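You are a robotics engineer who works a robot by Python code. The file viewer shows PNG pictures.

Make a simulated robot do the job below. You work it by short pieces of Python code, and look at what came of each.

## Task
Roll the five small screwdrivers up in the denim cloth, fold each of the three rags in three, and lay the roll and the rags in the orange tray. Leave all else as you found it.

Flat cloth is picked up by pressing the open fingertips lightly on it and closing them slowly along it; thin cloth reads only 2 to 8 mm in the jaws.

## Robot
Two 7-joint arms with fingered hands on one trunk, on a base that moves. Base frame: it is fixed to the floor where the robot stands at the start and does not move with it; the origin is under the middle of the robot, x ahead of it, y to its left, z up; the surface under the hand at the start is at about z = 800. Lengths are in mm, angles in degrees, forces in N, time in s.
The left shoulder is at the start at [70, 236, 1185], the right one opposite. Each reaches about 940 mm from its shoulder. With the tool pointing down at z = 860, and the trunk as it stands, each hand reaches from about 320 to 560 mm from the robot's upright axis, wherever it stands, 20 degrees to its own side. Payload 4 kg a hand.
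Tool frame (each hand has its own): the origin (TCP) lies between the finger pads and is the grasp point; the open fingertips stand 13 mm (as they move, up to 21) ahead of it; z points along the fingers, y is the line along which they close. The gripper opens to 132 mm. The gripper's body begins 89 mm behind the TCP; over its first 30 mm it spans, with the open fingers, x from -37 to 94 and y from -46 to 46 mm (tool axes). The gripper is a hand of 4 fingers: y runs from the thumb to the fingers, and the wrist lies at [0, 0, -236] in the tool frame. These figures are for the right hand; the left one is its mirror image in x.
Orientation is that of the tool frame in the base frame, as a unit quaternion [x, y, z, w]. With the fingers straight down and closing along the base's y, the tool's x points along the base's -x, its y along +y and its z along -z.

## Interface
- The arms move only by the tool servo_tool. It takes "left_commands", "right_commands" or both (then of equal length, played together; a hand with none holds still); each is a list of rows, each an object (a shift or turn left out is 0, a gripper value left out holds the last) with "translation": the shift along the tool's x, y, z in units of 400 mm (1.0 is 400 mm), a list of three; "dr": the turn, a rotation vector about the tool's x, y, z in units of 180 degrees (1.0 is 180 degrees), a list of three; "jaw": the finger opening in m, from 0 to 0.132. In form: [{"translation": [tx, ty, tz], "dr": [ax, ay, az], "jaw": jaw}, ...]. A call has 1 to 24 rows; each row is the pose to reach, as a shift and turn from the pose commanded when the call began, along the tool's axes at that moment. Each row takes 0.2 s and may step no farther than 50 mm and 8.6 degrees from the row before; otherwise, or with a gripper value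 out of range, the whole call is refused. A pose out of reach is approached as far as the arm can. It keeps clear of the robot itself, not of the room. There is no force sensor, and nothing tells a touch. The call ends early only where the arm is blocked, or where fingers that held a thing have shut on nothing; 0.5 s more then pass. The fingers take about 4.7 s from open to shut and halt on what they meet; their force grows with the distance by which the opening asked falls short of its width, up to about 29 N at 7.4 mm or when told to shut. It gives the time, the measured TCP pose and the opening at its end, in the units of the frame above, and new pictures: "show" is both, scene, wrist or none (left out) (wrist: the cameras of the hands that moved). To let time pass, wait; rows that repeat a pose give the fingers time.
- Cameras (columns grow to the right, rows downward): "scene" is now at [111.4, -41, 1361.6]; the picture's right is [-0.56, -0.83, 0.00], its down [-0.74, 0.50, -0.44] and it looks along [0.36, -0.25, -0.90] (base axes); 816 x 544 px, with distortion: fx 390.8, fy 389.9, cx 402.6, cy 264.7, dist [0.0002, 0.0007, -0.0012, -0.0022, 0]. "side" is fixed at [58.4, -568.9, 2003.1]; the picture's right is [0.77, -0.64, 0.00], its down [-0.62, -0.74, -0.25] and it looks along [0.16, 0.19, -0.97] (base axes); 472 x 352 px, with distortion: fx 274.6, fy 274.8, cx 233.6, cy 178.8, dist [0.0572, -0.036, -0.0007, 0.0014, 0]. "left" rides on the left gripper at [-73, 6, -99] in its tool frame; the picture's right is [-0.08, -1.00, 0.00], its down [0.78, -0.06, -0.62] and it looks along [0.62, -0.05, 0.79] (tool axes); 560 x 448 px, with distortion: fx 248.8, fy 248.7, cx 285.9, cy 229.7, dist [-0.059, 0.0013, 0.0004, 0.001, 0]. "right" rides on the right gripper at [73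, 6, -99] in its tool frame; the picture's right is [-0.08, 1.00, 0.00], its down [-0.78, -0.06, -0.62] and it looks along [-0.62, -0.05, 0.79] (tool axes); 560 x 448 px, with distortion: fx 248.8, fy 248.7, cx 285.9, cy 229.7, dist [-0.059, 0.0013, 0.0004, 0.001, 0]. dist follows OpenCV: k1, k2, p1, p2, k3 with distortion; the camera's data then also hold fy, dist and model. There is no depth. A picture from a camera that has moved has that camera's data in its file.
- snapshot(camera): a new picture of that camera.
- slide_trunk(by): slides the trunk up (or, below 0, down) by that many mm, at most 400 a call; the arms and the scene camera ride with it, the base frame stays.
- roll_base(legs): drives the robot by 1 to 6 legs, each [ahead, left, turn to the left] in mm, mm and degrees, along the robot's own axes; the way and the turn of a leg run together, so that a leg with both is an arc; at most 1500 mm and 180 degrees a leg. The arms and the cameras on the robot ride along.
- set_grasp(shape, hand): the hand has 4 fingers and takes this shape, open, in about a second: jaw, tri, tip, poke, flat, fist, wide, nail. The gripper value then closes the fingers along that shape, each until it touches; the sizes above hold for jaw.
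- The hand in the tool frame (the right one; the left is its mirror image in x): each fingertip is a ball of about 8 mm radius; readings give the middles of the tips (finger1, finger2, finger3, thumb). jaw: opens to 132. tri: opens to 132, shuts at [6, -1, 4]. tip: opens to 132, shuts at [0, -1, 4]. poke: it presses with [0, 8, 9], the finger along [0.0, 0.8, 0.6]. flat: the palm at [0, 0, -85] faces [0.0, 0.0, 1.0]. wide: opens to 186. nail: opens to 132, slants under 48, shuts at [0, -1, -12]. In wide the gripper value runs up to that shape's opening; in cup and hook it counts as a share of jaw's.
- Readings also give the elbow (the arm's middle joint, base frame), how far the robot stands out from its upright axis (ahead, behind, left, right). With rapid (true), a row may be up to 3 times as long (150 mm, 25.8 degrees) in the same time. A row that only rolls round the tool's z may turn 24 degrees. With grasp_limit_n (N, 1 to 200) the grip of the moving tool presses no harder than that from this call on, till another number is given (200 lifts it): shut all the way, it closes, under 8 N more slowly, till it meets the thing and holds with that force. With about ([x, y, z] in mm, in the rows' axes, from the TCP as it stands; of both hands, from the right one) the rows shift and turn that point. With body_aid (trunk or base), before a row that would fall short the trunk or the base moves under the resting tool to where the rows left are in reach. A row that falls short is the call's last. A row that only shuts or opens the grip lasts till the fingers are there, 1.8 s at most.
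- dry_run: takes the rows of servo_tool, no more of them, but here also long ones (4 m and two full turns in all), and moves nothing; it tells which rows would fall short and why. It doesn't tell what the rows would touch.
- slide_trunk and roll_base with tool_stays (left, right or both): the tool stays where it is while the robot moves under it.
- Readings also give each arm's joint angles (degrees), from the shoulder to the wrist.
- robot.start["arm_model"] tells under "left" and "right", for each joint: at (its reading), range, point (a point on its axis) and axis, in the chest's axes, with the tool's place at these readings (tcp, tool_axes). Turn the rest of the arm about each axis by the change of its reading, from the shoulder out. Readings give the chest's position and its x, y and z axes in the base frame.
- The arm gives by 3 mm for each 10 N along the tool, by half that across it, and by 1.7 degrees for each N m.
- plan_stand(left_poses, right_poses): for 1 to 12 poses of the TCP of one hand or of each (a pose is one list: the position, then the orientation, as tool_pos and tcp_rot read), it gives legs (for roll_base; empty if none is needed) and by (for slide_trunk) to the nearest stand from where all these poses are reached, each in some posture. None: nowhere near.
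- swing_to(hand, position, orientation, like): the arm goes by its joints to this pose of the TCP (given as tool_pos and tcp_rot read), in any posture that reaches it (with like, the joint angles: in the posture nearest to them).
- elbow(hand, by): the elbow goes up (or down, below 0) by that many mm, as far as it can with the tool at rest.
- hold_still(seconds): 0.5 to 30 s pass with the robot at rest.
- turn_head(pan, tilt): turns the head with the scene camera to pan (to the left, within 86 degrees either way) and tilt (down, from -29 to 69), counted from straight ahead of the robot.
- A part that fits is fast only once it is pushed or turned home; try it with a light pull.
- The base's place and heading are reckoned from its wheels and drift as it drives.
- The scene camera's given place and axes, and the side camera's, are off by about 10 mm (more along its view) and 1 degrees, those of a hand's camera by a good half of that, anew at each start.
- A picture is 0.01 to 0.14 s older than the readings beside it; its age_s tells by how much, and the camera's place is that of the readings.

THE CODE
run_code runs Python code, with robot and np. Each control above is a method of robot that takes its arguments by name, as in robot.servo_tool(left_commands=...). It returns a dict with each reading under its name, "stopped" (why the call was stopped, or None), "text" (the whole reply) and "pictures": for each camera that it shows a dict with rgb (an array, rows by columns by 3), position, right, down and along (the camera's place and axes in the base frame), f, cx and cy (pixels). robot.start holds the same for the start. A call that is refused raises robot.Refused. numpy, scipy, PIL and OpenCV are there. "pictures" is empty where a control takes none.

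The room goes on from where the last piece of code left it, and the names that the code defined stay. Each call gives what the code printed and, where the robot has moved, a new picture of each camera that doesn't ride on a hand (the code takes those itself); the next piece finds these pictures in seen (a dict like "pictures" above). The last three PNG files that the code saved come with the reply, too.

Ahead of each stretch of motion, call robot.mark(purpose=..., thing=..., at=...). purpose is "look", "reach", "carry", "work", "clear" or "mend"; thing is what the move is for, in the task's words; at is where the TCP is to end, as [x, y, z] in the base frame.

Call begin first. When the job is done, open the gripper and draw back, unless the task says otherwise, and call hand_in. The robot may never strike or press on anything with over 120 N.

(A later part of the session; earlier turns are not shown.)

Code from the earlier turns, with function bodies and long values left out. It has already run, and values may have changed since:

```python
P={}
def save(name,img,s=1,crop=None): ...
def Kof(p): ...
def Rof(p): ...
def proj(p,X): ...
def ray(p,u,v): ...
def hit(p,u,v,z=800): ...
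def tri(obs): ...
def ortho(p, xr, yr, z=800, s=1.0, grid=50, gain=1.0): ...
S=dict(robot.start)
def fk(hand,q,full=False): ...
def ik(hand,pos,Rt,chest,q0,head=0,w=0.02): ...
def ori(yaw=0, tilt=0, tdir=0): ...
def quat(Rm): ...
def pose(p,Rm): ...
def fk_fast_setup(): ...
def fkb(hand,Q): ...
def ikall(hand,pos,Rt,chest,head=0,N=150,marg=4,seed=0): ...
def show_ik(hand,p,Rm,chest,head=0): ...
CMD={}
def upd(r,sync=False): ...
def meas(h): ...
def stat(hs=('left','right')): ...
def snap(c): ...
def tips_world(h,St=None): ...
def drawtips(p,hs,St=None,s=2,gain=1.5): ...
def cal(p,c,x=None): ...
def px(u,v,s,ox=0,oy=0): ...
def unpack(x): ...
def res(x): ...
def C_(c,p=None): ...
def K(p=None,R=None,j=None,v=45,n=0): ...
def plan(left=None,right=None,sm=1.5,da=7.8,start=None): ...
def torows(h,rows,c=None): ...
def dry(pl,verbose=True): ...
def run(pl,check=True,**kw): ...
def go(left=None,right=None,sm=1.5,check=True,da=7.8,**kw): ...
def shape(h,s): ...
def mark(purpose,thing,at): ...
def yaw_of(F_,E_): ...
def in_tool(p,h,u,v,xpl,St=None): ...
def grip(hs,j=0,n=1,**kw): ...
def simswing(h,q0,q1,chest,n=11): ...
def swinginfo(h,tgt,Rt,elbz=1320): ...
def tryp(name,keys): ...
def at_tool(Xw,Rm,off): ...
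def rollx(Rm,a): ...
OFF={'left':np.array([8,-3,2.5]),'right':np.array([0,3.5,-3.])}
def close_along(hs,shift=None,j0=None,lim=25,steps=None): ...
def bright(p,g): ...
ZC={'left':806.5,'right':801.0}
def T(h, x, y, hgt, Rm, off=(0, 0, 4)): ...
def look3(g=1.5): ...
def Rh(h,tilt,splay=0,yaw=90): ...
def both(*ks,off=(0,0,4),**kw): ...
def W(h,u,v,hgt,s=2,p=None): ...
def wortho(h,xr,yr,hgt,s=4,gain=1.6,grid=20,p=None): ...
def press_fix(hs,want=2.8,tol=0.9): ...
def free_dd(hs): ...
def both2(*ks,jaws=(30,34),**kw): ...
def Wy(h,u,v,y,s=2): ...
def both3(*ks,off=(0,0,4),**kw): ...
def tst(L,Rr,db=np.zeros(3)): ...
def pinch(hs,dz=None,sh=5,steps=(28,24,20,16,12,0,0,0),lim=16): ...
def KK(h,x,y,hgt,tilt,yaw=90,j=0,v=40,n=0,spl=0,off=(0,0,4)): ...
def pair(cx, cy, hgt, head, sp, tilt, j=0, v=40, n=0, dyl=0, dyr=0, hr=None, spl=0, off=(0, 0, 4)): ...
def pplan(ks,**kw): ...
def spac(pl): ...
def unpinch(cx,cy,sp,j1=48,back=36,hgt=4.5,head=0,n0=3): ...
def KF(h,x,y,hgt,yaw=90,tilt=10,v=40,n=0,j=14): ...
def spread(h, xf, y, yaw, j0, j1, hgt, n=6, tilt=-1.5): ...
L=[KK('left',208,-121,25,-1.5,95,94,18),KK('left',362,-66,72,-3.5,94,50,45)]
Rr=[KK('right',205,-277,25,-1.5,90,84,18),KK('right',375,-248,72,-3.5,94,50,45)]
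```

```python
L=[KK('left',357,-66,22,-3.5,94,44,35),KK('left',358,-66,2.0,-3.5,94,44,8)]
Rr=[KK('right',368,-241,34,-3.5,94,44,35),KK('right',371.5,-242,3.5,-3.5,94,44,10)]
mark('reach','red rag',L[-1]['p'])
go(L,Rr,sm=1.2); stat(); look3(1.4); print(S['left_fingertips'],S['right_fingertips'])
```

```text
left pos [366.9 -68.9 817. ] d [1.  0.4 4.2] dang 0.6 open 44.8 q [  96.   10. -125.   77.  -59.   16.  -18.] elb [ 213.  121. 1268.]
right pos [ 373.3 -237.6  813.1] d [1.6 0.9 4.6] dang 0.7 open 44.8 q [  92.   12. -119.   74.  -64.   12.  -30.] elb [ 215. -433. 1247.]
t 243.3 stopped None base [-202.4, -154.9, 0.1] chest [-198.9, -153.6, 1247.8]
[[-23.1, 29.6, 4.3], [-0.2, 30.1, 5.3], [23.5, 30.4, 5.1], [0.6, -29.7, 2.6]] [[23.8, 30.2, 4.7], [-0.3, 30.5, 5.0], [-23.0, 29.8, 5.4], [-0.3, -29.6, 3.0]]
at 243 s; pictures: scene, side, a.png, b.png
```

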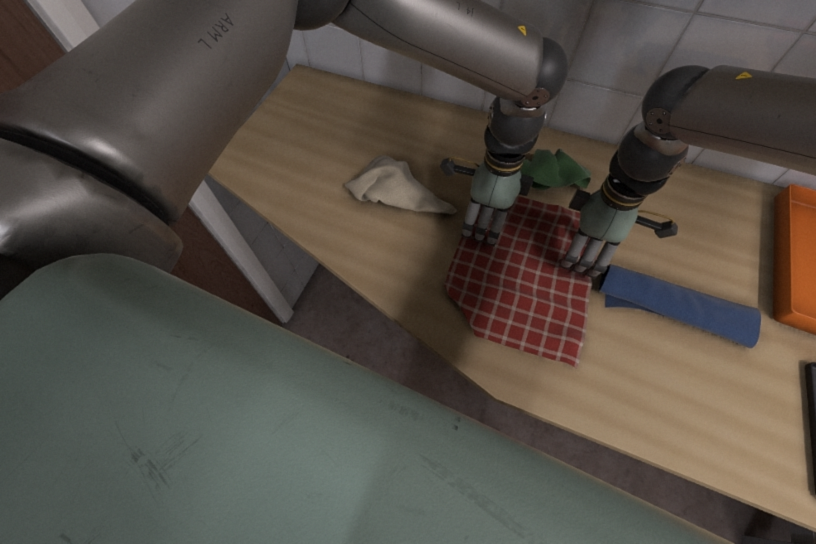

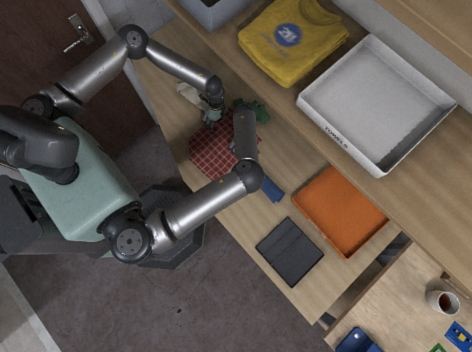

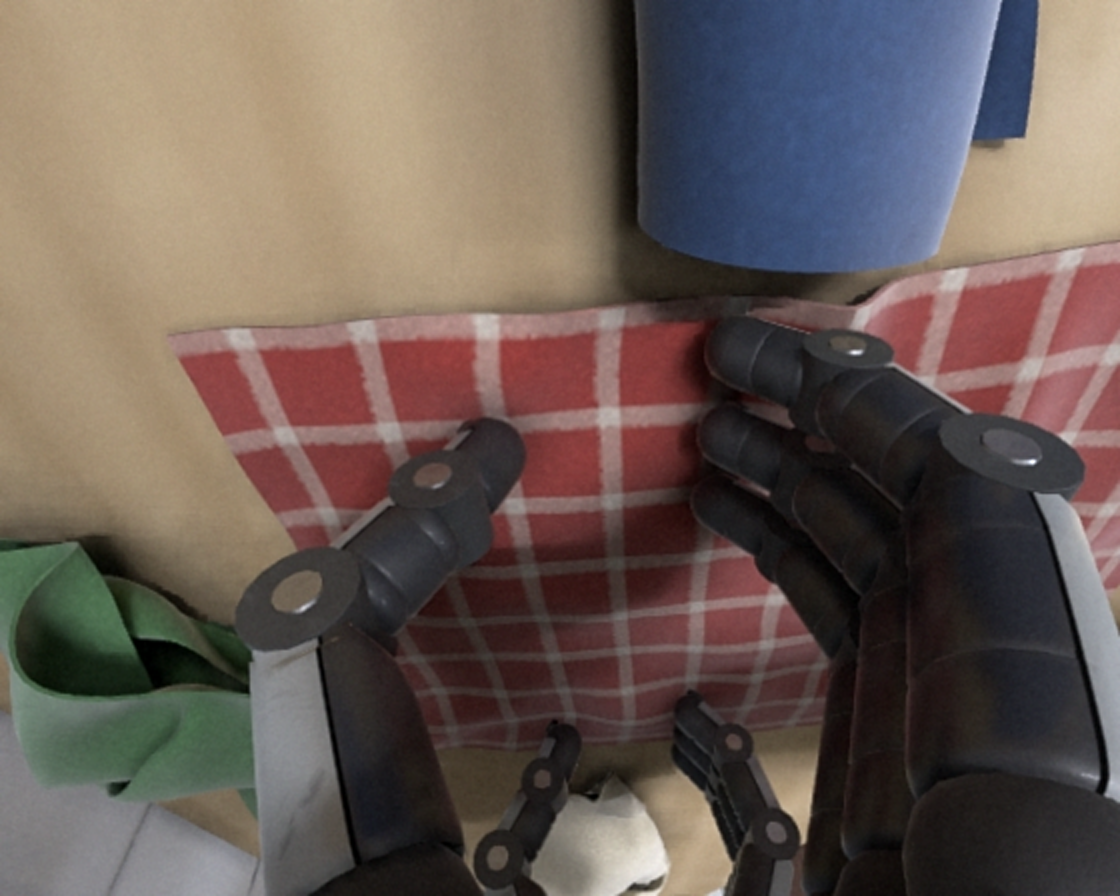

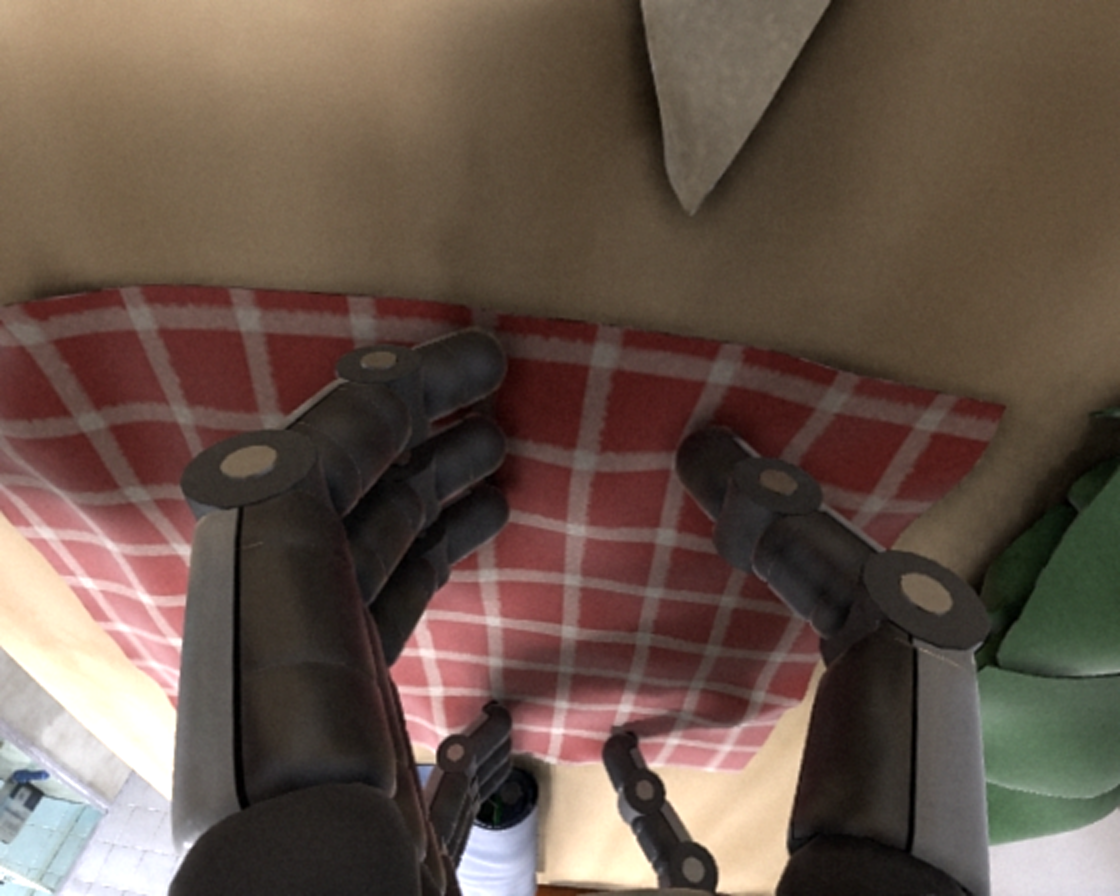

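```python
pinch(['left','right'],dz={'left':0.5,'right':0.8},sh=0,steps=(40,36,32,28,24,20,16,12,0,0,0),lim=14)
stat(); look3(1.4); print(S['left_fingertips'],S['right_fingertips']); save('c.png',bright(P['scene'],1.7),5,crop=(420,170,640,380))
```

```text
left pos [366.6 -68.8 814.7] d [0.7 0.5 1.4] dang 0.2 open 6.5 q [  96.   10. -125.   77.  -59.   16.  -18.] elb [ 213.  120. 1266.]
right pos [ 372.7 -237.8  811.5] d [1.  0.7 2.2] dang 0.2 open 7.6 q [  92.   12. -119.   74.  -65.   12.  -30.] elb [ 215. -432. 1246.]
t 247.5 stopped None base [-202.4, -154.9, 0.1] chest [-197.3, -153.7, 1247.2]
[[-22.7, 4.7, 3.1], [0.4, 11.9, 4.5], [23.2, 6.5, 2.1], [0.2, -6.6, 0.9]] [[22.8, 7.3, 3.3], [-0.1, 12.6, 4.4], [-23.5, 6.2, 3.2], [0.5, -6.5, 0.5]]
at 248 s; pictures: scene, side, a.png, b.png, c.png
```

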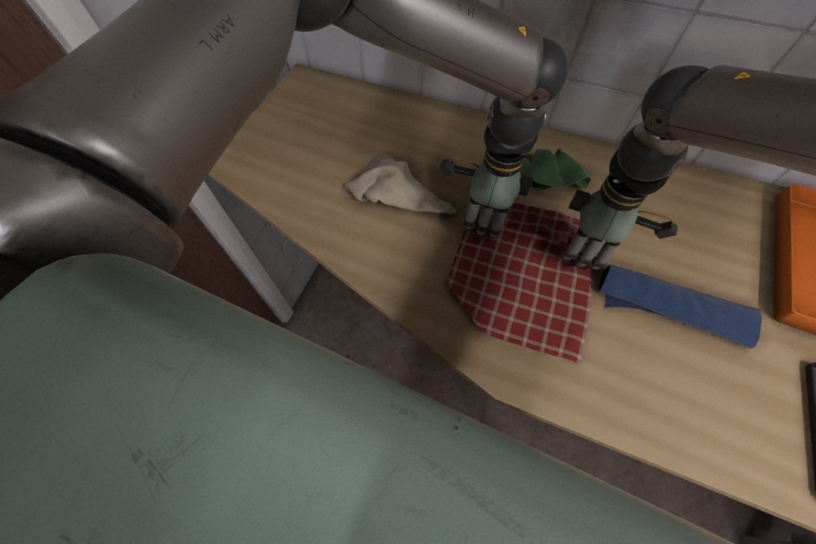

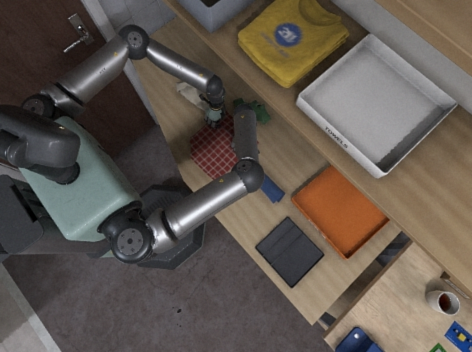

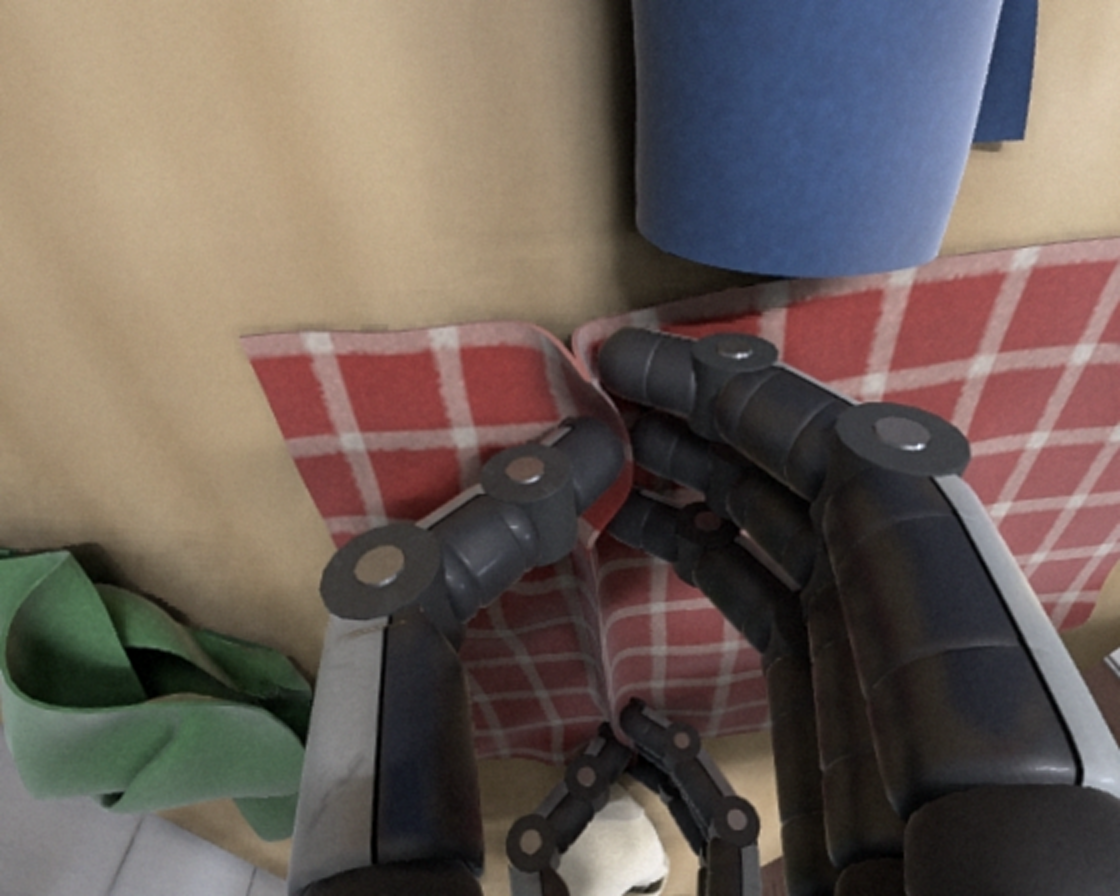

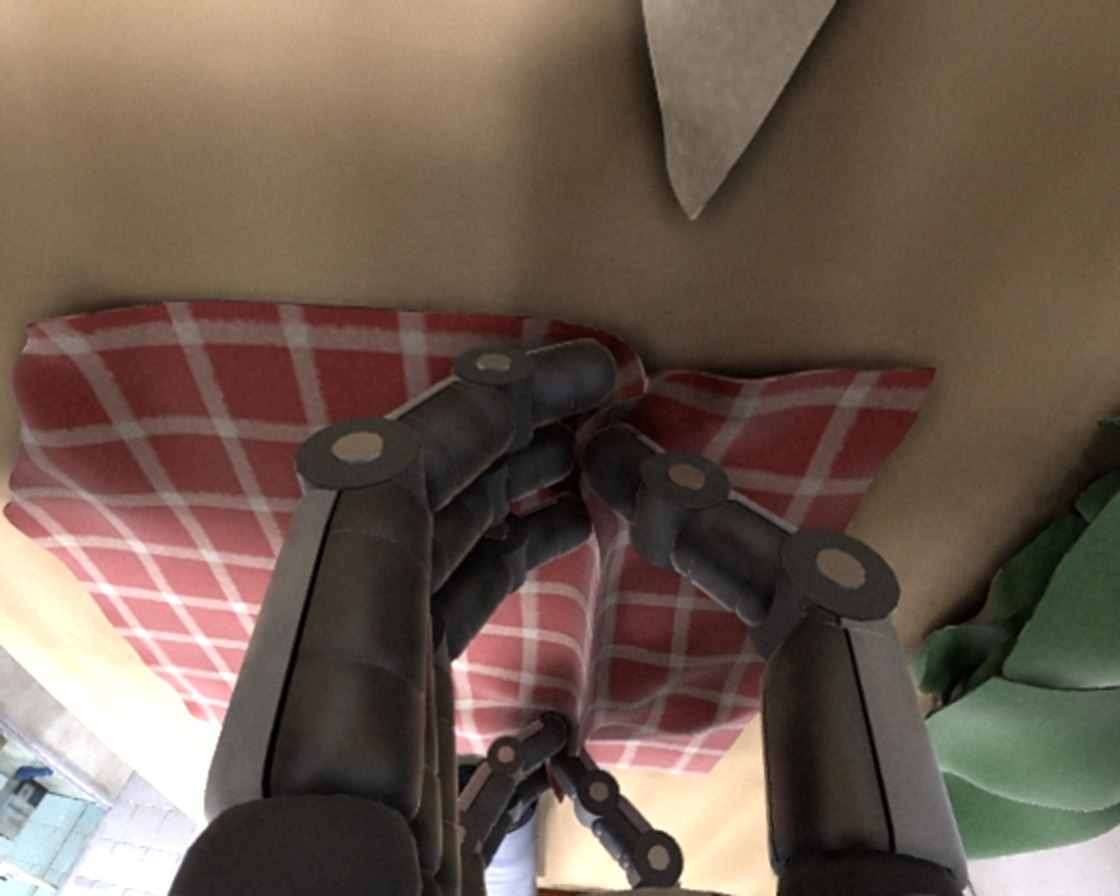

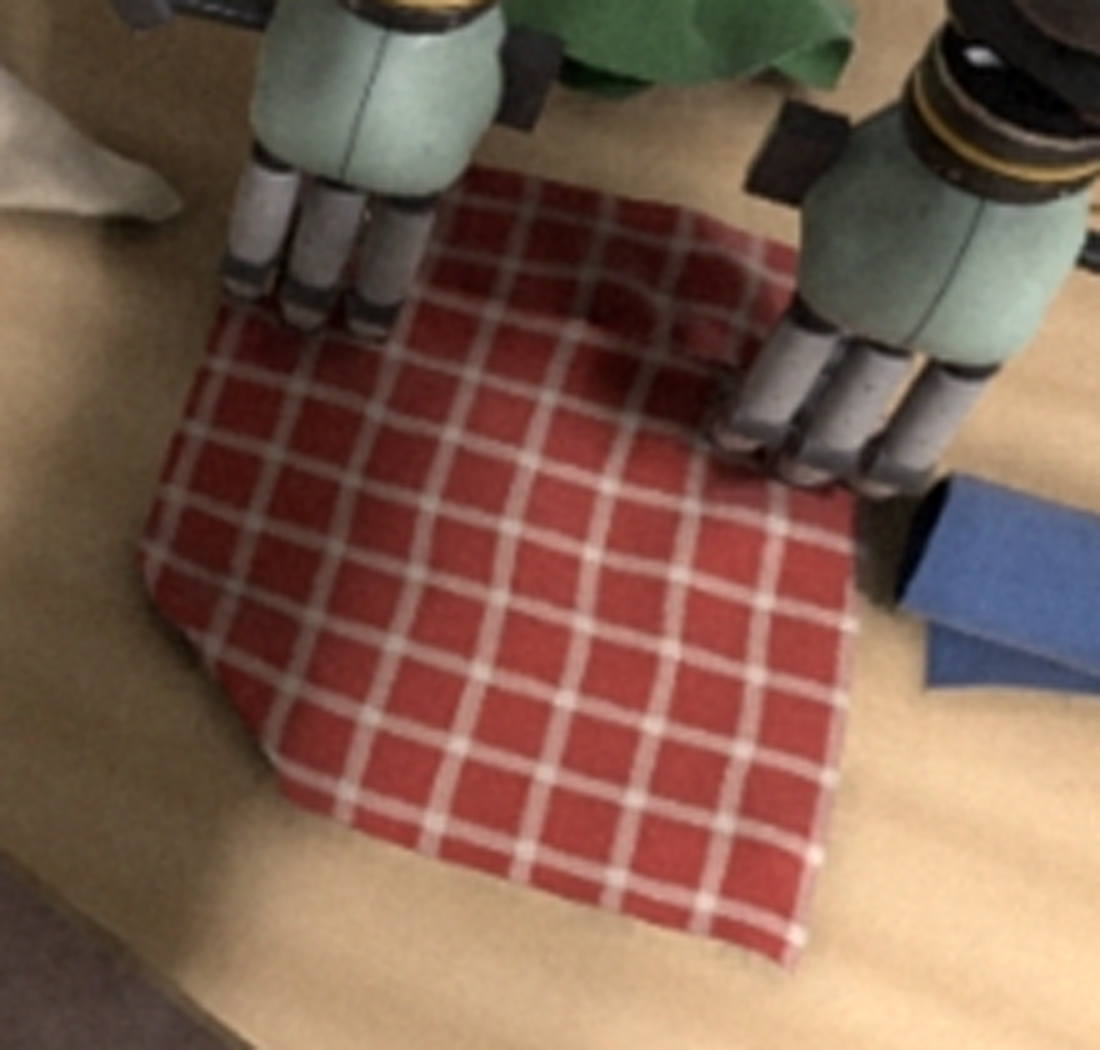

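```python
ks=[pair(360,-154,35,4,177,-3,v=14),pair(300,-154,150,1,178,4,v=36),pair(274,-154,228,0,179,10,v=30)]
mark('work','red rag',ks[-1][0]['p'])
try: run(pplan(ks))
except RuntimeError as e: print(e)
stat(); look3(1.4); save('c.png',bright(P['scene'],1.6),4,crop=(400,80,700,380))
```

```text
left pos [ 281.3  -67.7 1038.5] d [ 0.3  0.1 -0.2] dang 0.4 open 4.2 q [ 123.   24. -110.  118.  -71.   14.    2.] elb [ 148.  198. 1418.]
right pos [ 273.9 -240.  1032.6] d [ 0.6  0.  -0.3] dang 0.3 open 0.0 q [ 123.   25. -111.  120.  -70.   13.    4.] elb [ 149. -507. 1418.]
t 250.4 stopped None base [-202.4, -154.9, 0.1] chest [-197.6, -153.6, 1247.0]
at 253 s; pictures: scene, side, a.png, b.png, c.png
```

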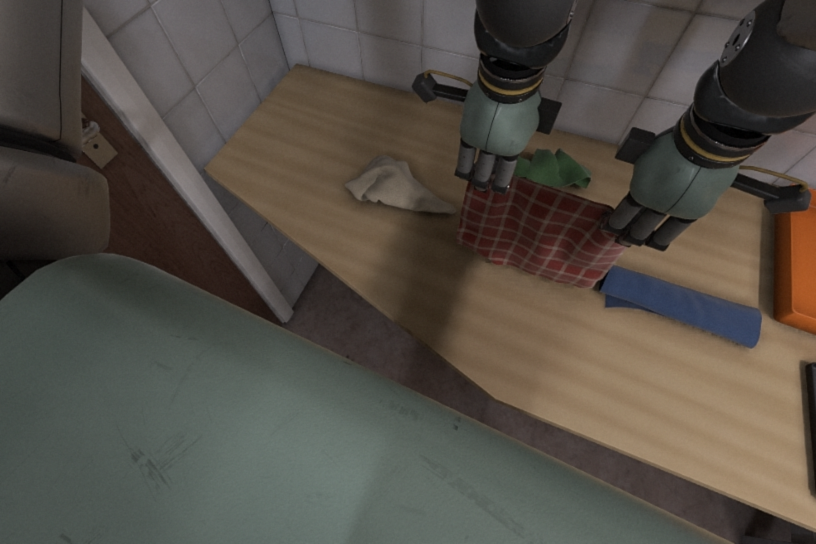

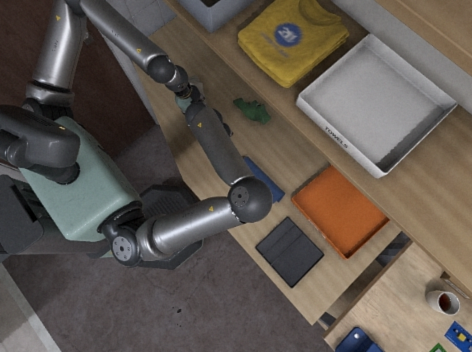

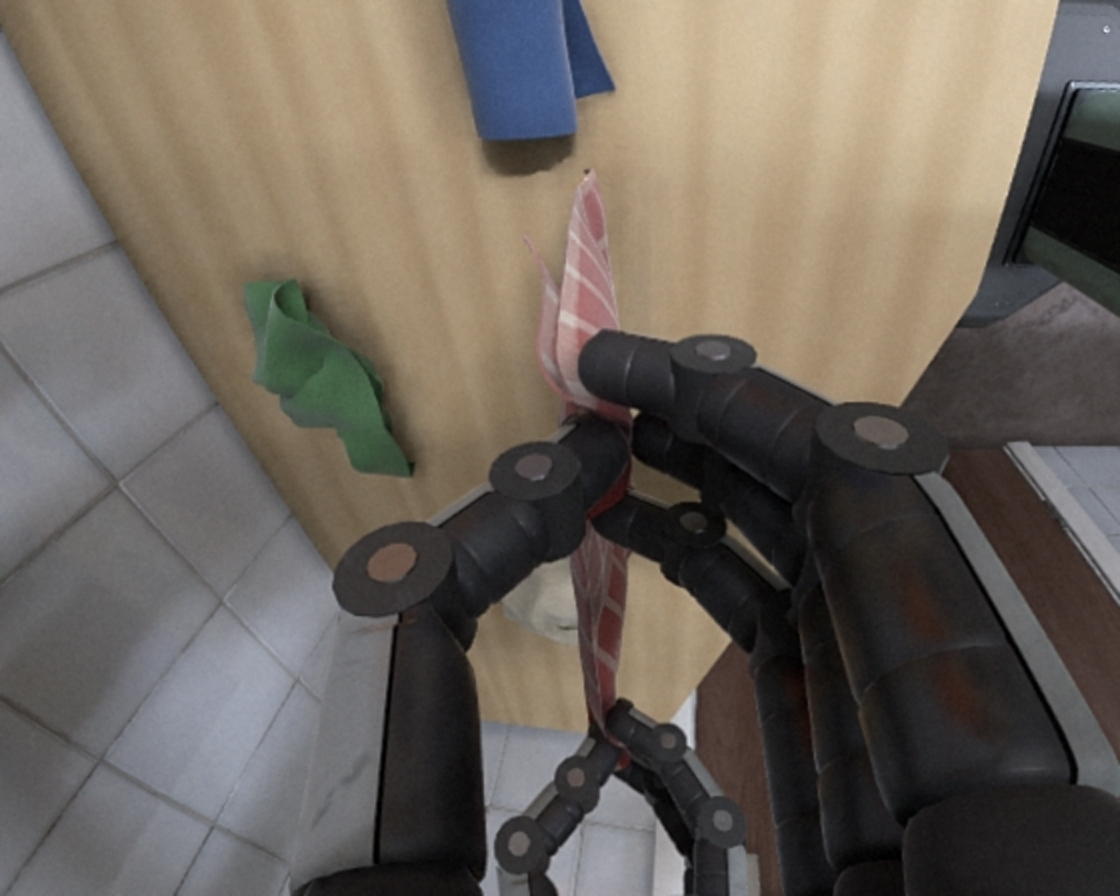

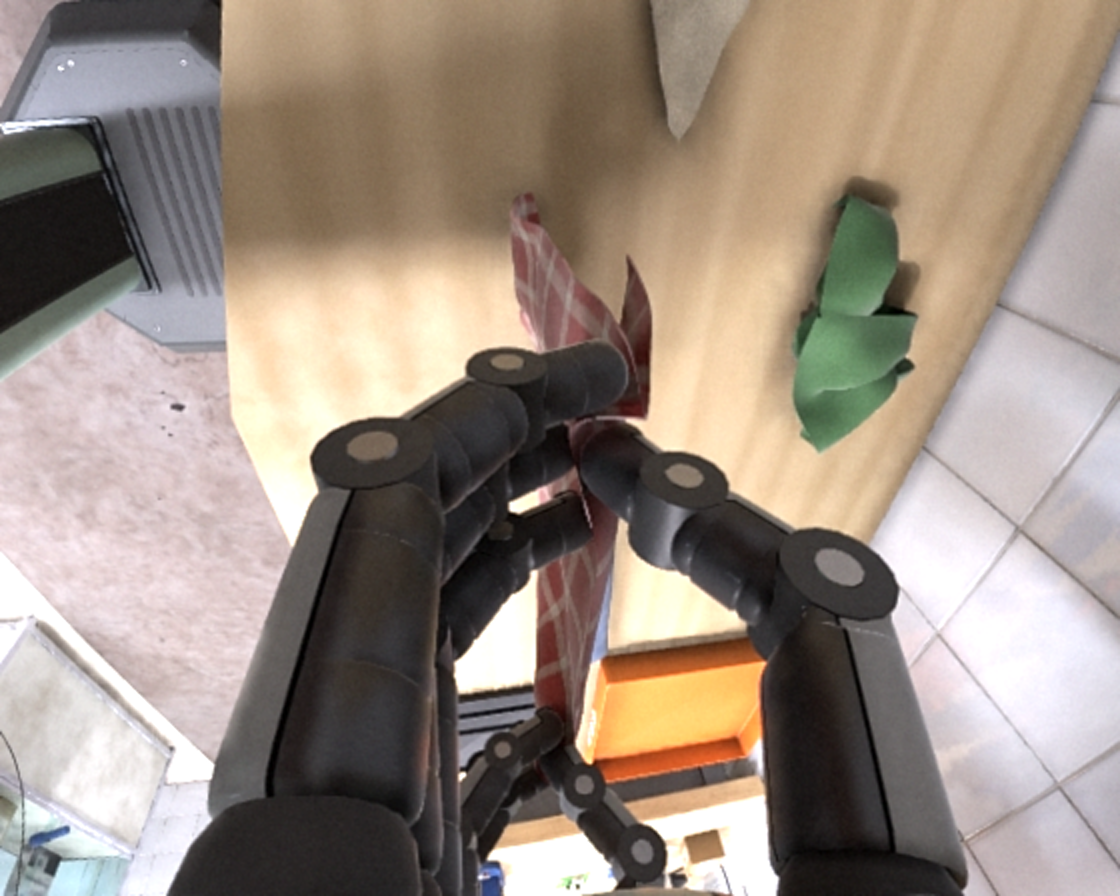

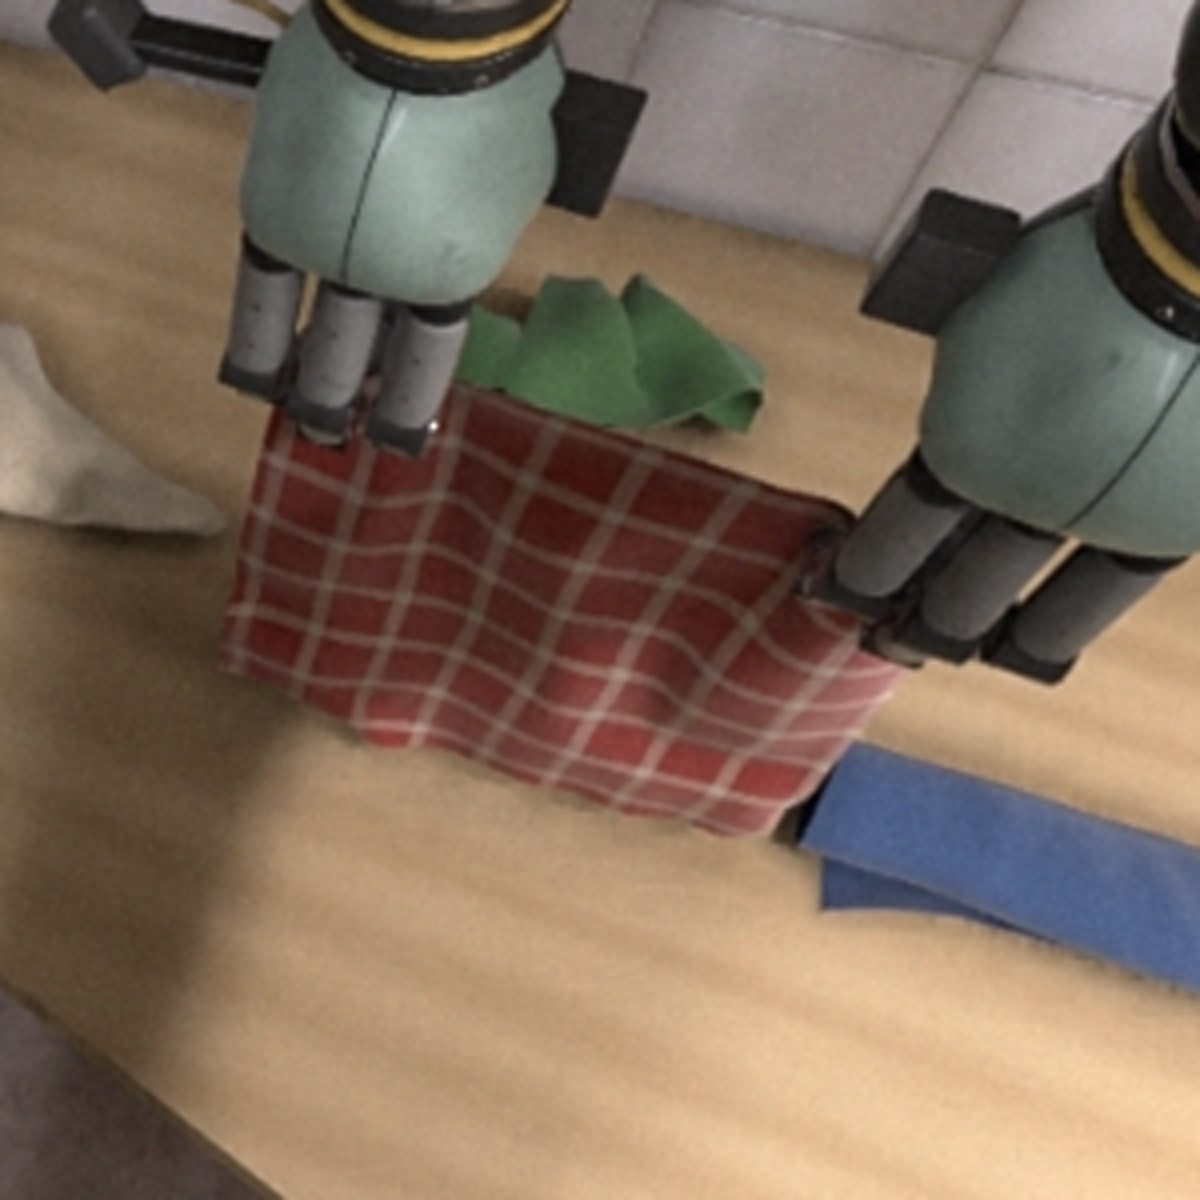

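```python
save('c.png',bright(P['left'],1.6),10,crop=(230,80,340,190))
mark('carry','red rag',CMD['left'][0]+[-18,-298,0])
r=robot.roll_base(legs=[[-18,-298,0]]); upd(r,True); print(r['stopped']); stat()
look3(1.4)
print(tri([(C_('scene'),*px(1152,415,2)),(C_('right'),*px(590,172,2))]))
```

```text
None
left pos [ 264.3 -359.8 1038.4] d [0. 0. 0.] dang 0.0 open 4.2 q [ 123.   24. -110.  118.  -71.   14.    2.] elb [ 130.  -94. 1418.]
right pos [ 258.1 -531.4 1032.5] d [0. 0. 0.] dang 0.0 open 0.0 q [ 123.   25. -111.  120.  -70.   13.    4.] elb [ 136. -798. 1418.]
t 255.1 stopped None base [-218.9, -449.2, 0.7] chest [-213.7, -448.4, 1247.1]
(array([ 289.5, -530.9,  967.9]), array([56., 56.]))
at 257 s; pictures: scene, side, c.png, a.png, b.png
```

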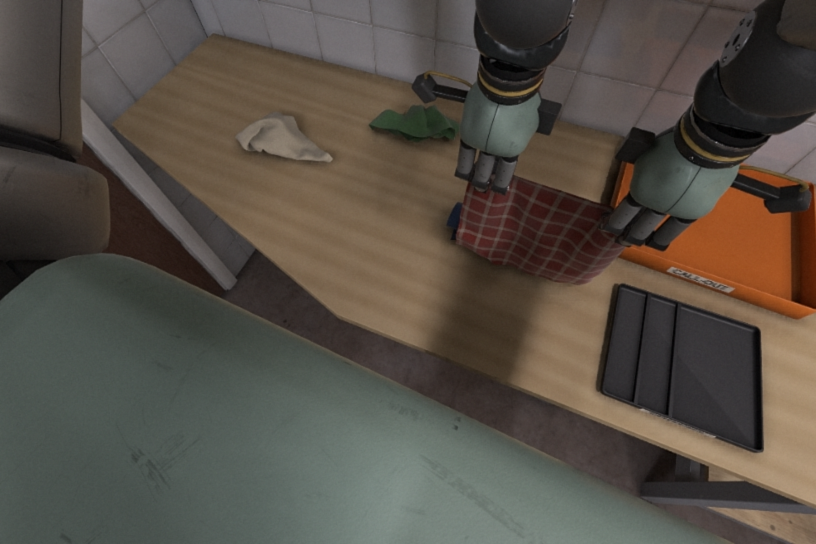

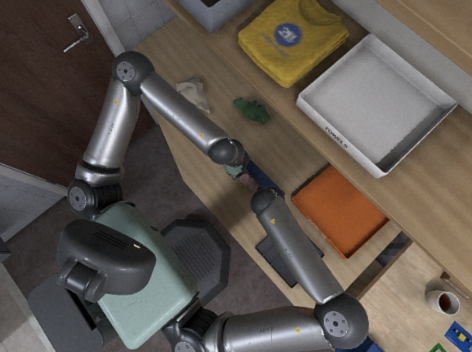

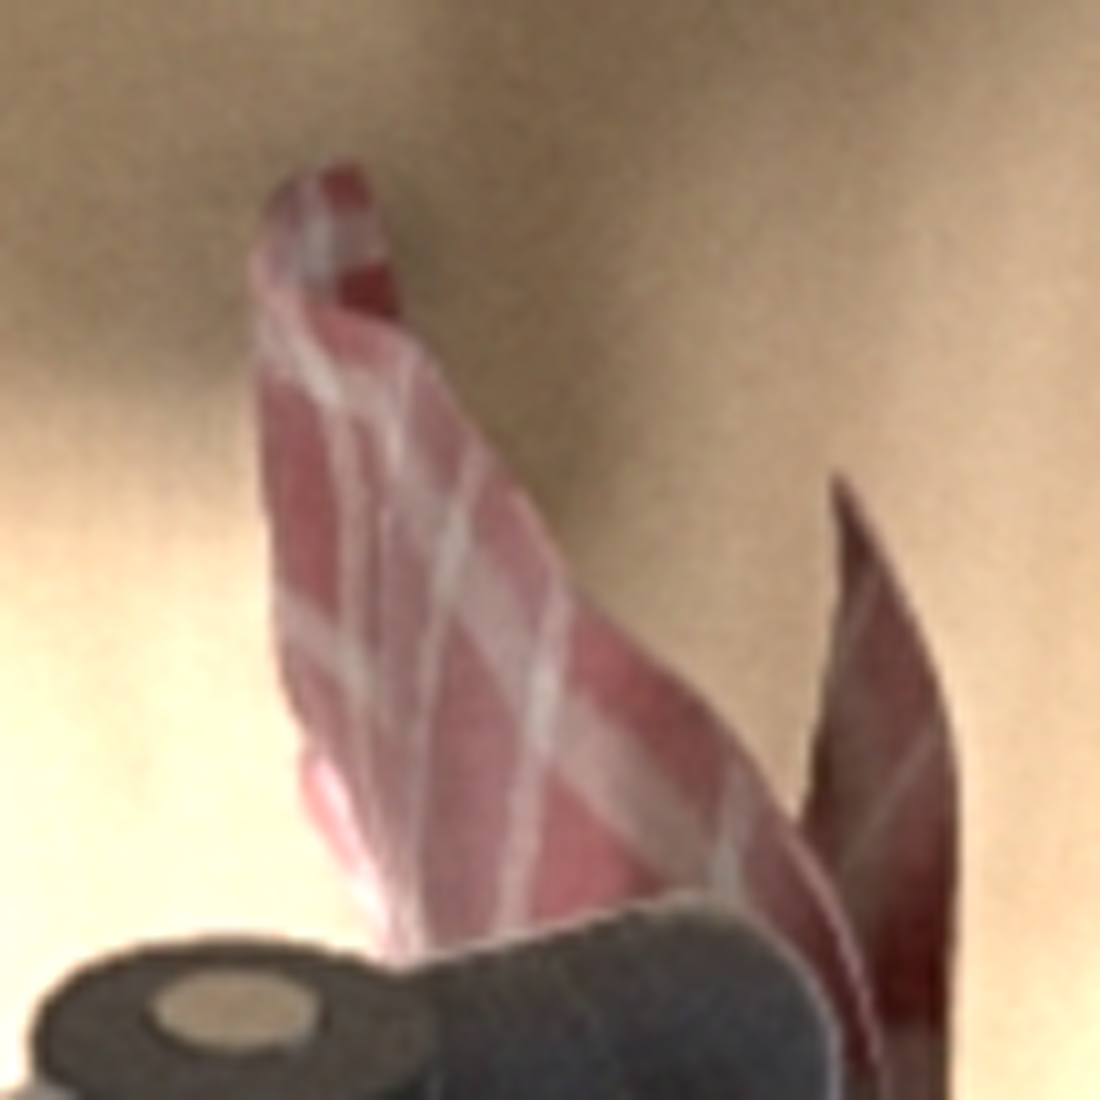

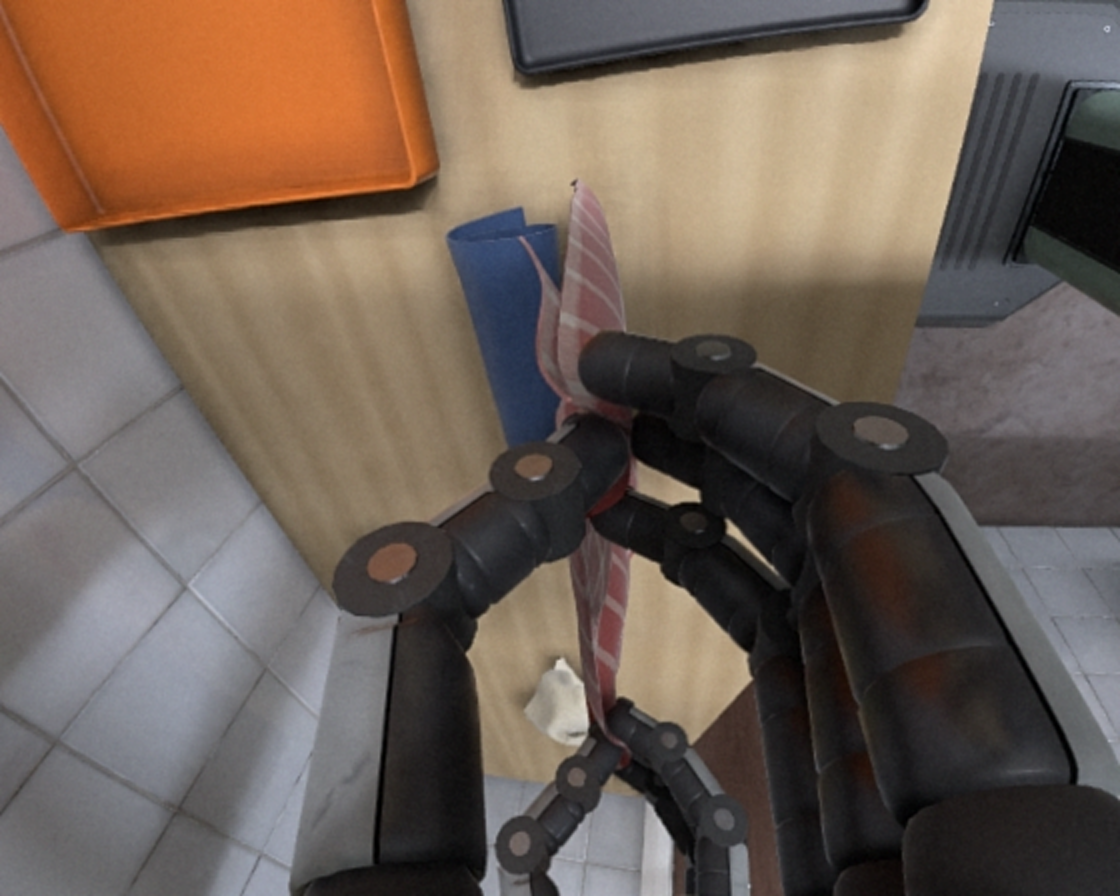

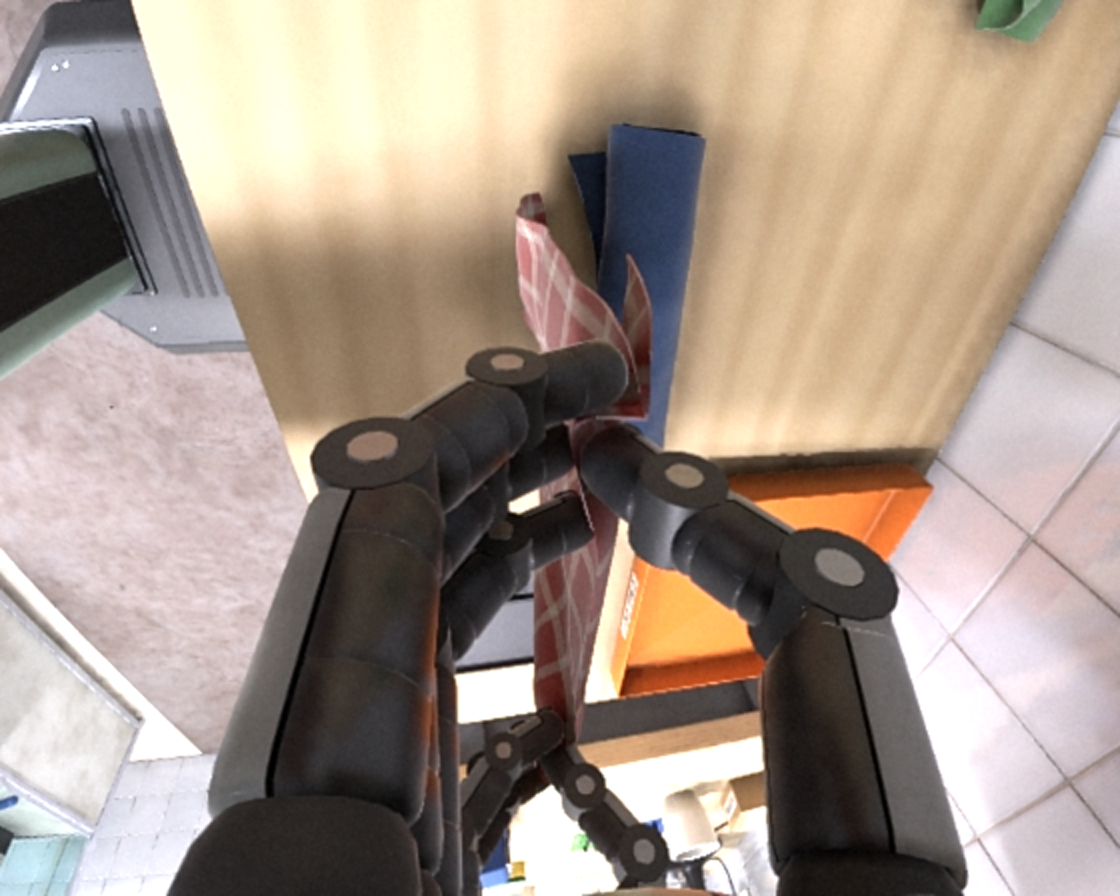

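```python
ks=[pair(252,-447,196,0,179,8,v=20),pair(205,-447,152,0,179,2,v=24),pair(152,-447,104,0,179,-6,v=24)]
mark('work','red rag',ks[-1][0]['p'])
run(pplan(ks,sm=1.2))
stat(); look3(1.4); save('c.png', ortho(C_('scene'),(80,420),(-640,-260),z=805,s=2.8,gain=1.5))
```

```text
left pos [ 159.4 -359.7  915. ] d [-0.7  1.1  0.2] dang 0.4 open 4.2 q [ 108.   23. -115.  124.  -65.   10.    7.] elb [ 166.  -97. 1340.]
right pos [ 151.6 -531.8  909.4] d [-0.8  1.2  0.4] dang 0.3 open 0.0 q [ 108.   24. -116.  126.  -64.    9.    9.] elb [ 173. -793. 1338.]
t 258.8 stopped None base [-218.9, -449.2, 0.8] chest [-213.6, -447.4, 1247.6]
at 259 s; pictures: scene, side, a.png, b.png, c.png
```

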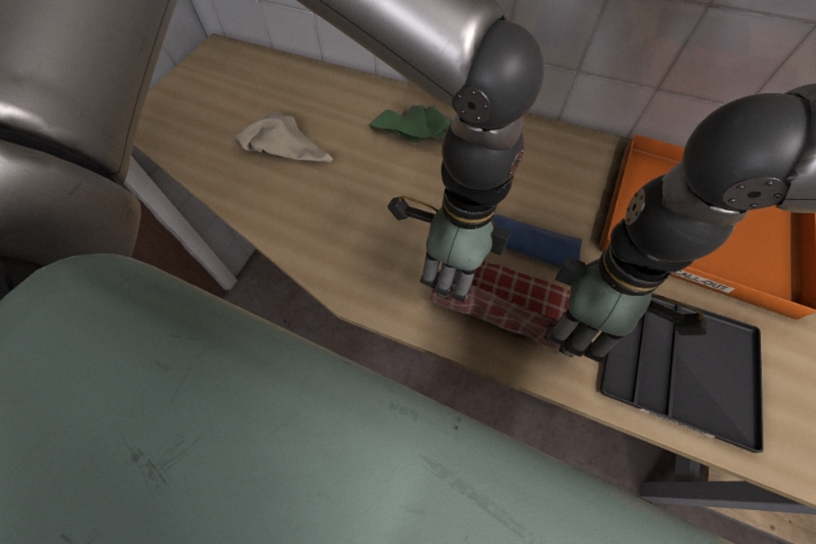

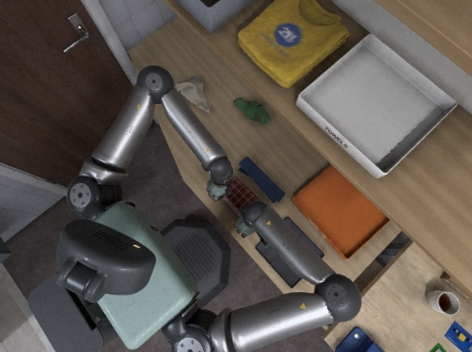

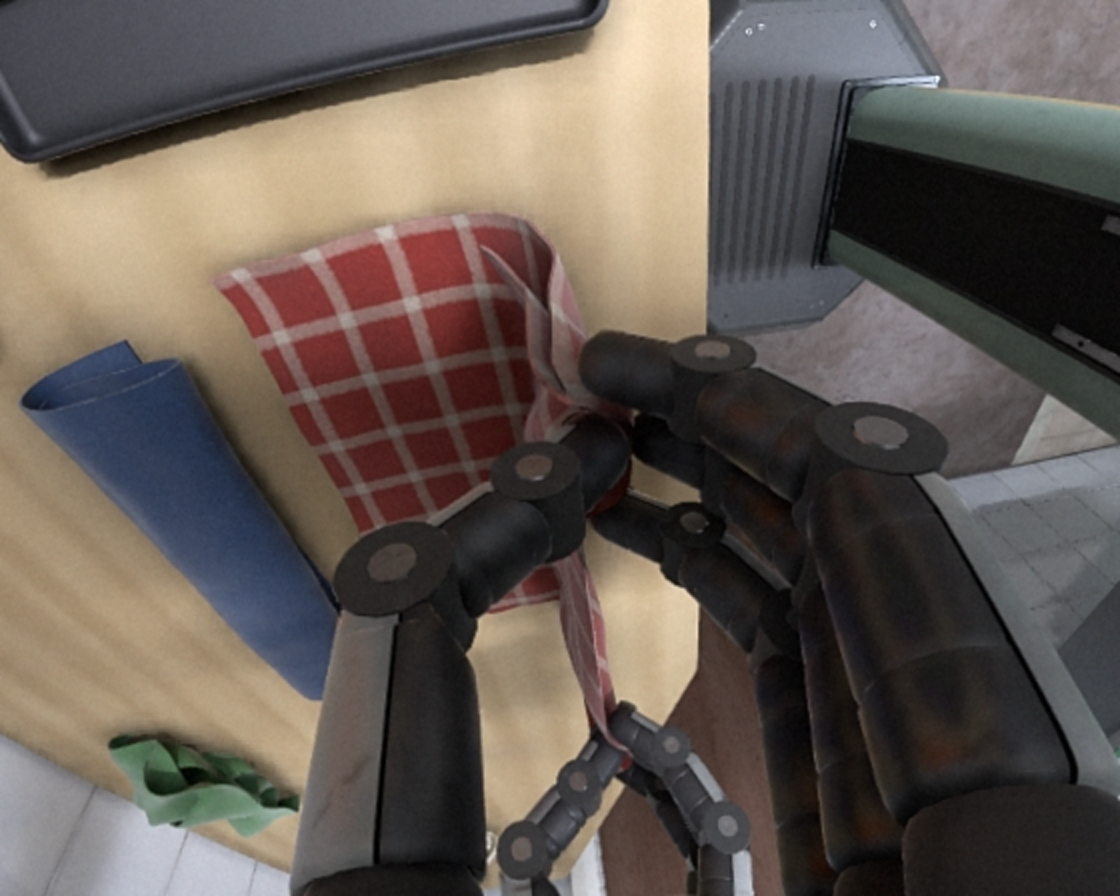

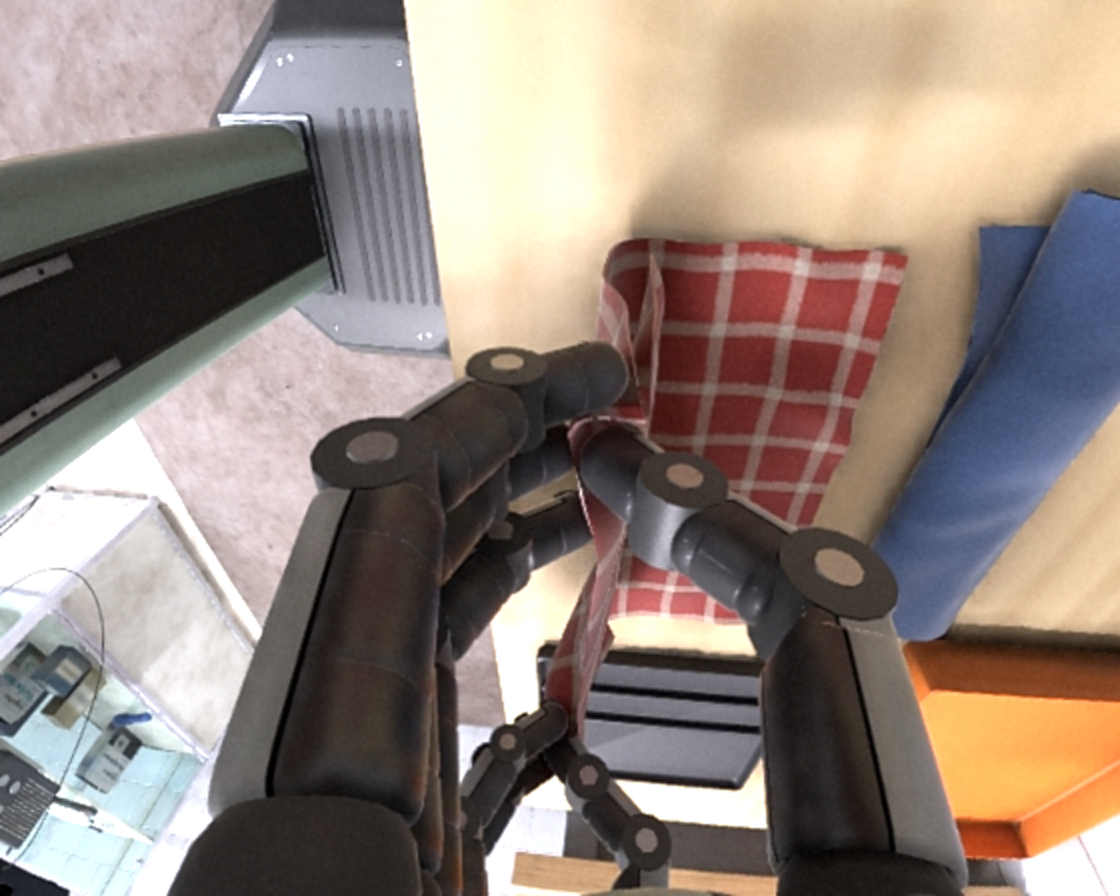

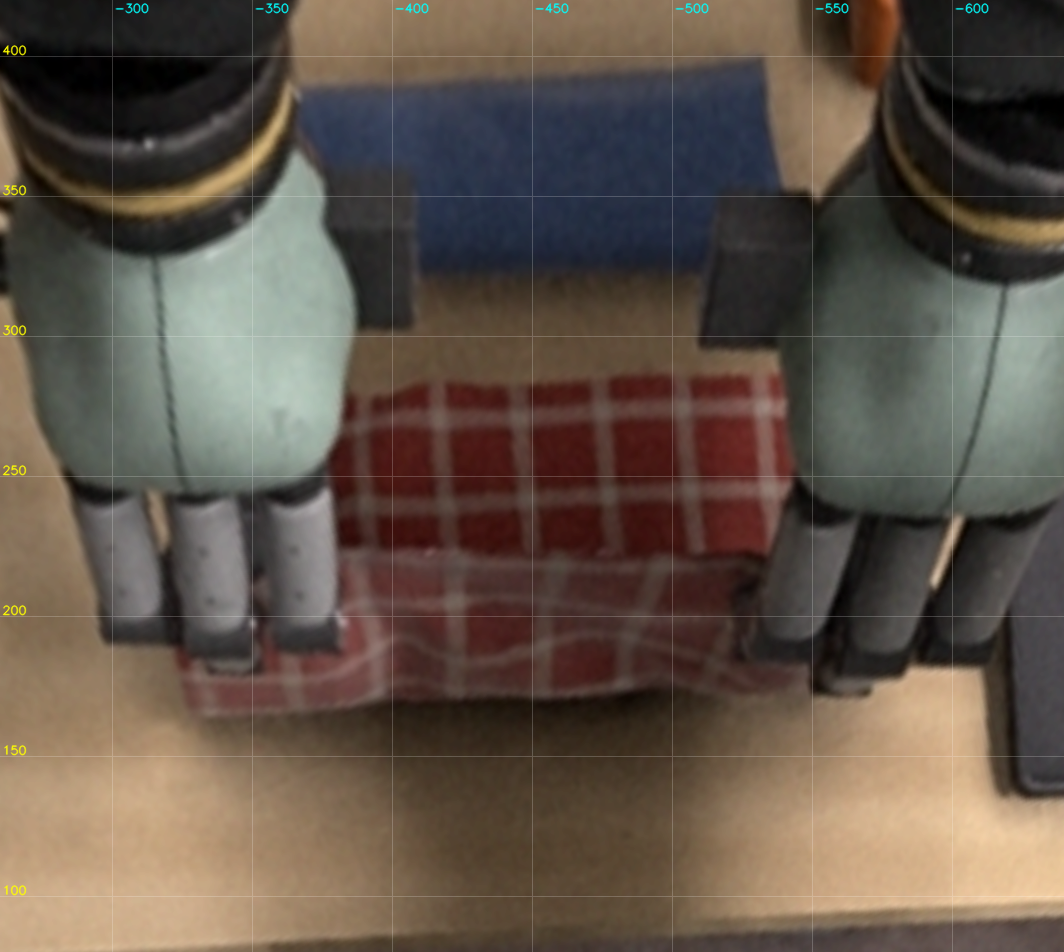

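```python
print(W('left',907,255,0),W('left',885,345,0),W('left',852,420,0),W('left',728,265,0),W('right',215,283,0),W('right',255,340,0),W('right',290,405,0),W('right',462,222,0))
print(Wy('left',652,252,-335),Wy('right',482,248,-565))
print([tips_world(h)[[1,3]].round(1)-OFF[h]*[1,1,0]-[0,0,ZC[h]] for h in('left','right')])
```

```text
[ 264.  -324.6    0. ] [ 271.2 -361.9    0. ] [ 272.2 -400.6    0. ] [ 196.9 -336.3    0. ] [ 288.7 -561.1    0. ] [ 283.9 -535.8    0. ] [ 282.7 -503.     0. ] [ 188.  -570.4    0. ]
[ 166. -335.   -3.] [ 181. -565.   19.]
[array([[ 139.3, -356.3,  104.8],
       [ 157.9, -356.9,  106.9]]), array([[ 138.3, -535.3,  104.2],
       [ 155.4, -535.4,  107.6]])]
at 259 s; pictures: none, as the robot has not moved
```

```python
ks=[pair(175,-447,97,1,179,-10,v=20),pair(215,-445,81,2.5,179,-17,v=22),pair(246,-443,54,3.5,179,-24,v=22),pair(263,-442,19,4,179,-28,v=18)]
mark('work','red rag',ks[-1][0]['p'])
run(pplan(ks,sm=1.2))
stat(); look3(1.4); save('c.png', ortho(C_('scene'),(80,420),(-640,-260),z=808,s=2.8,gain=1.5))
```

```text
left pos [ 266.6 -355.4  829.3] d [ 0.3  0.5 -0. ] dang 0.4 open 4.2 q [  95.    7. -128.   71.  -68.   42.  -26.] elb [ 197. -189. 1257.]
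right pos [ 271.4 -525.8  824.5] d [0.3 1.9 1. ] dang 0.4 open 0.0 q [  96.    3. -132.   68.  -67.   44.  -31.] elb [ 203. -671. 1260.]
t 261.6 stopped None base [-218.9, -449.2, 0.8] chest [-212.7, -446.9, 1246.5]
at 262 s; pictures: scene, side, a.png, b.png, c.png
```

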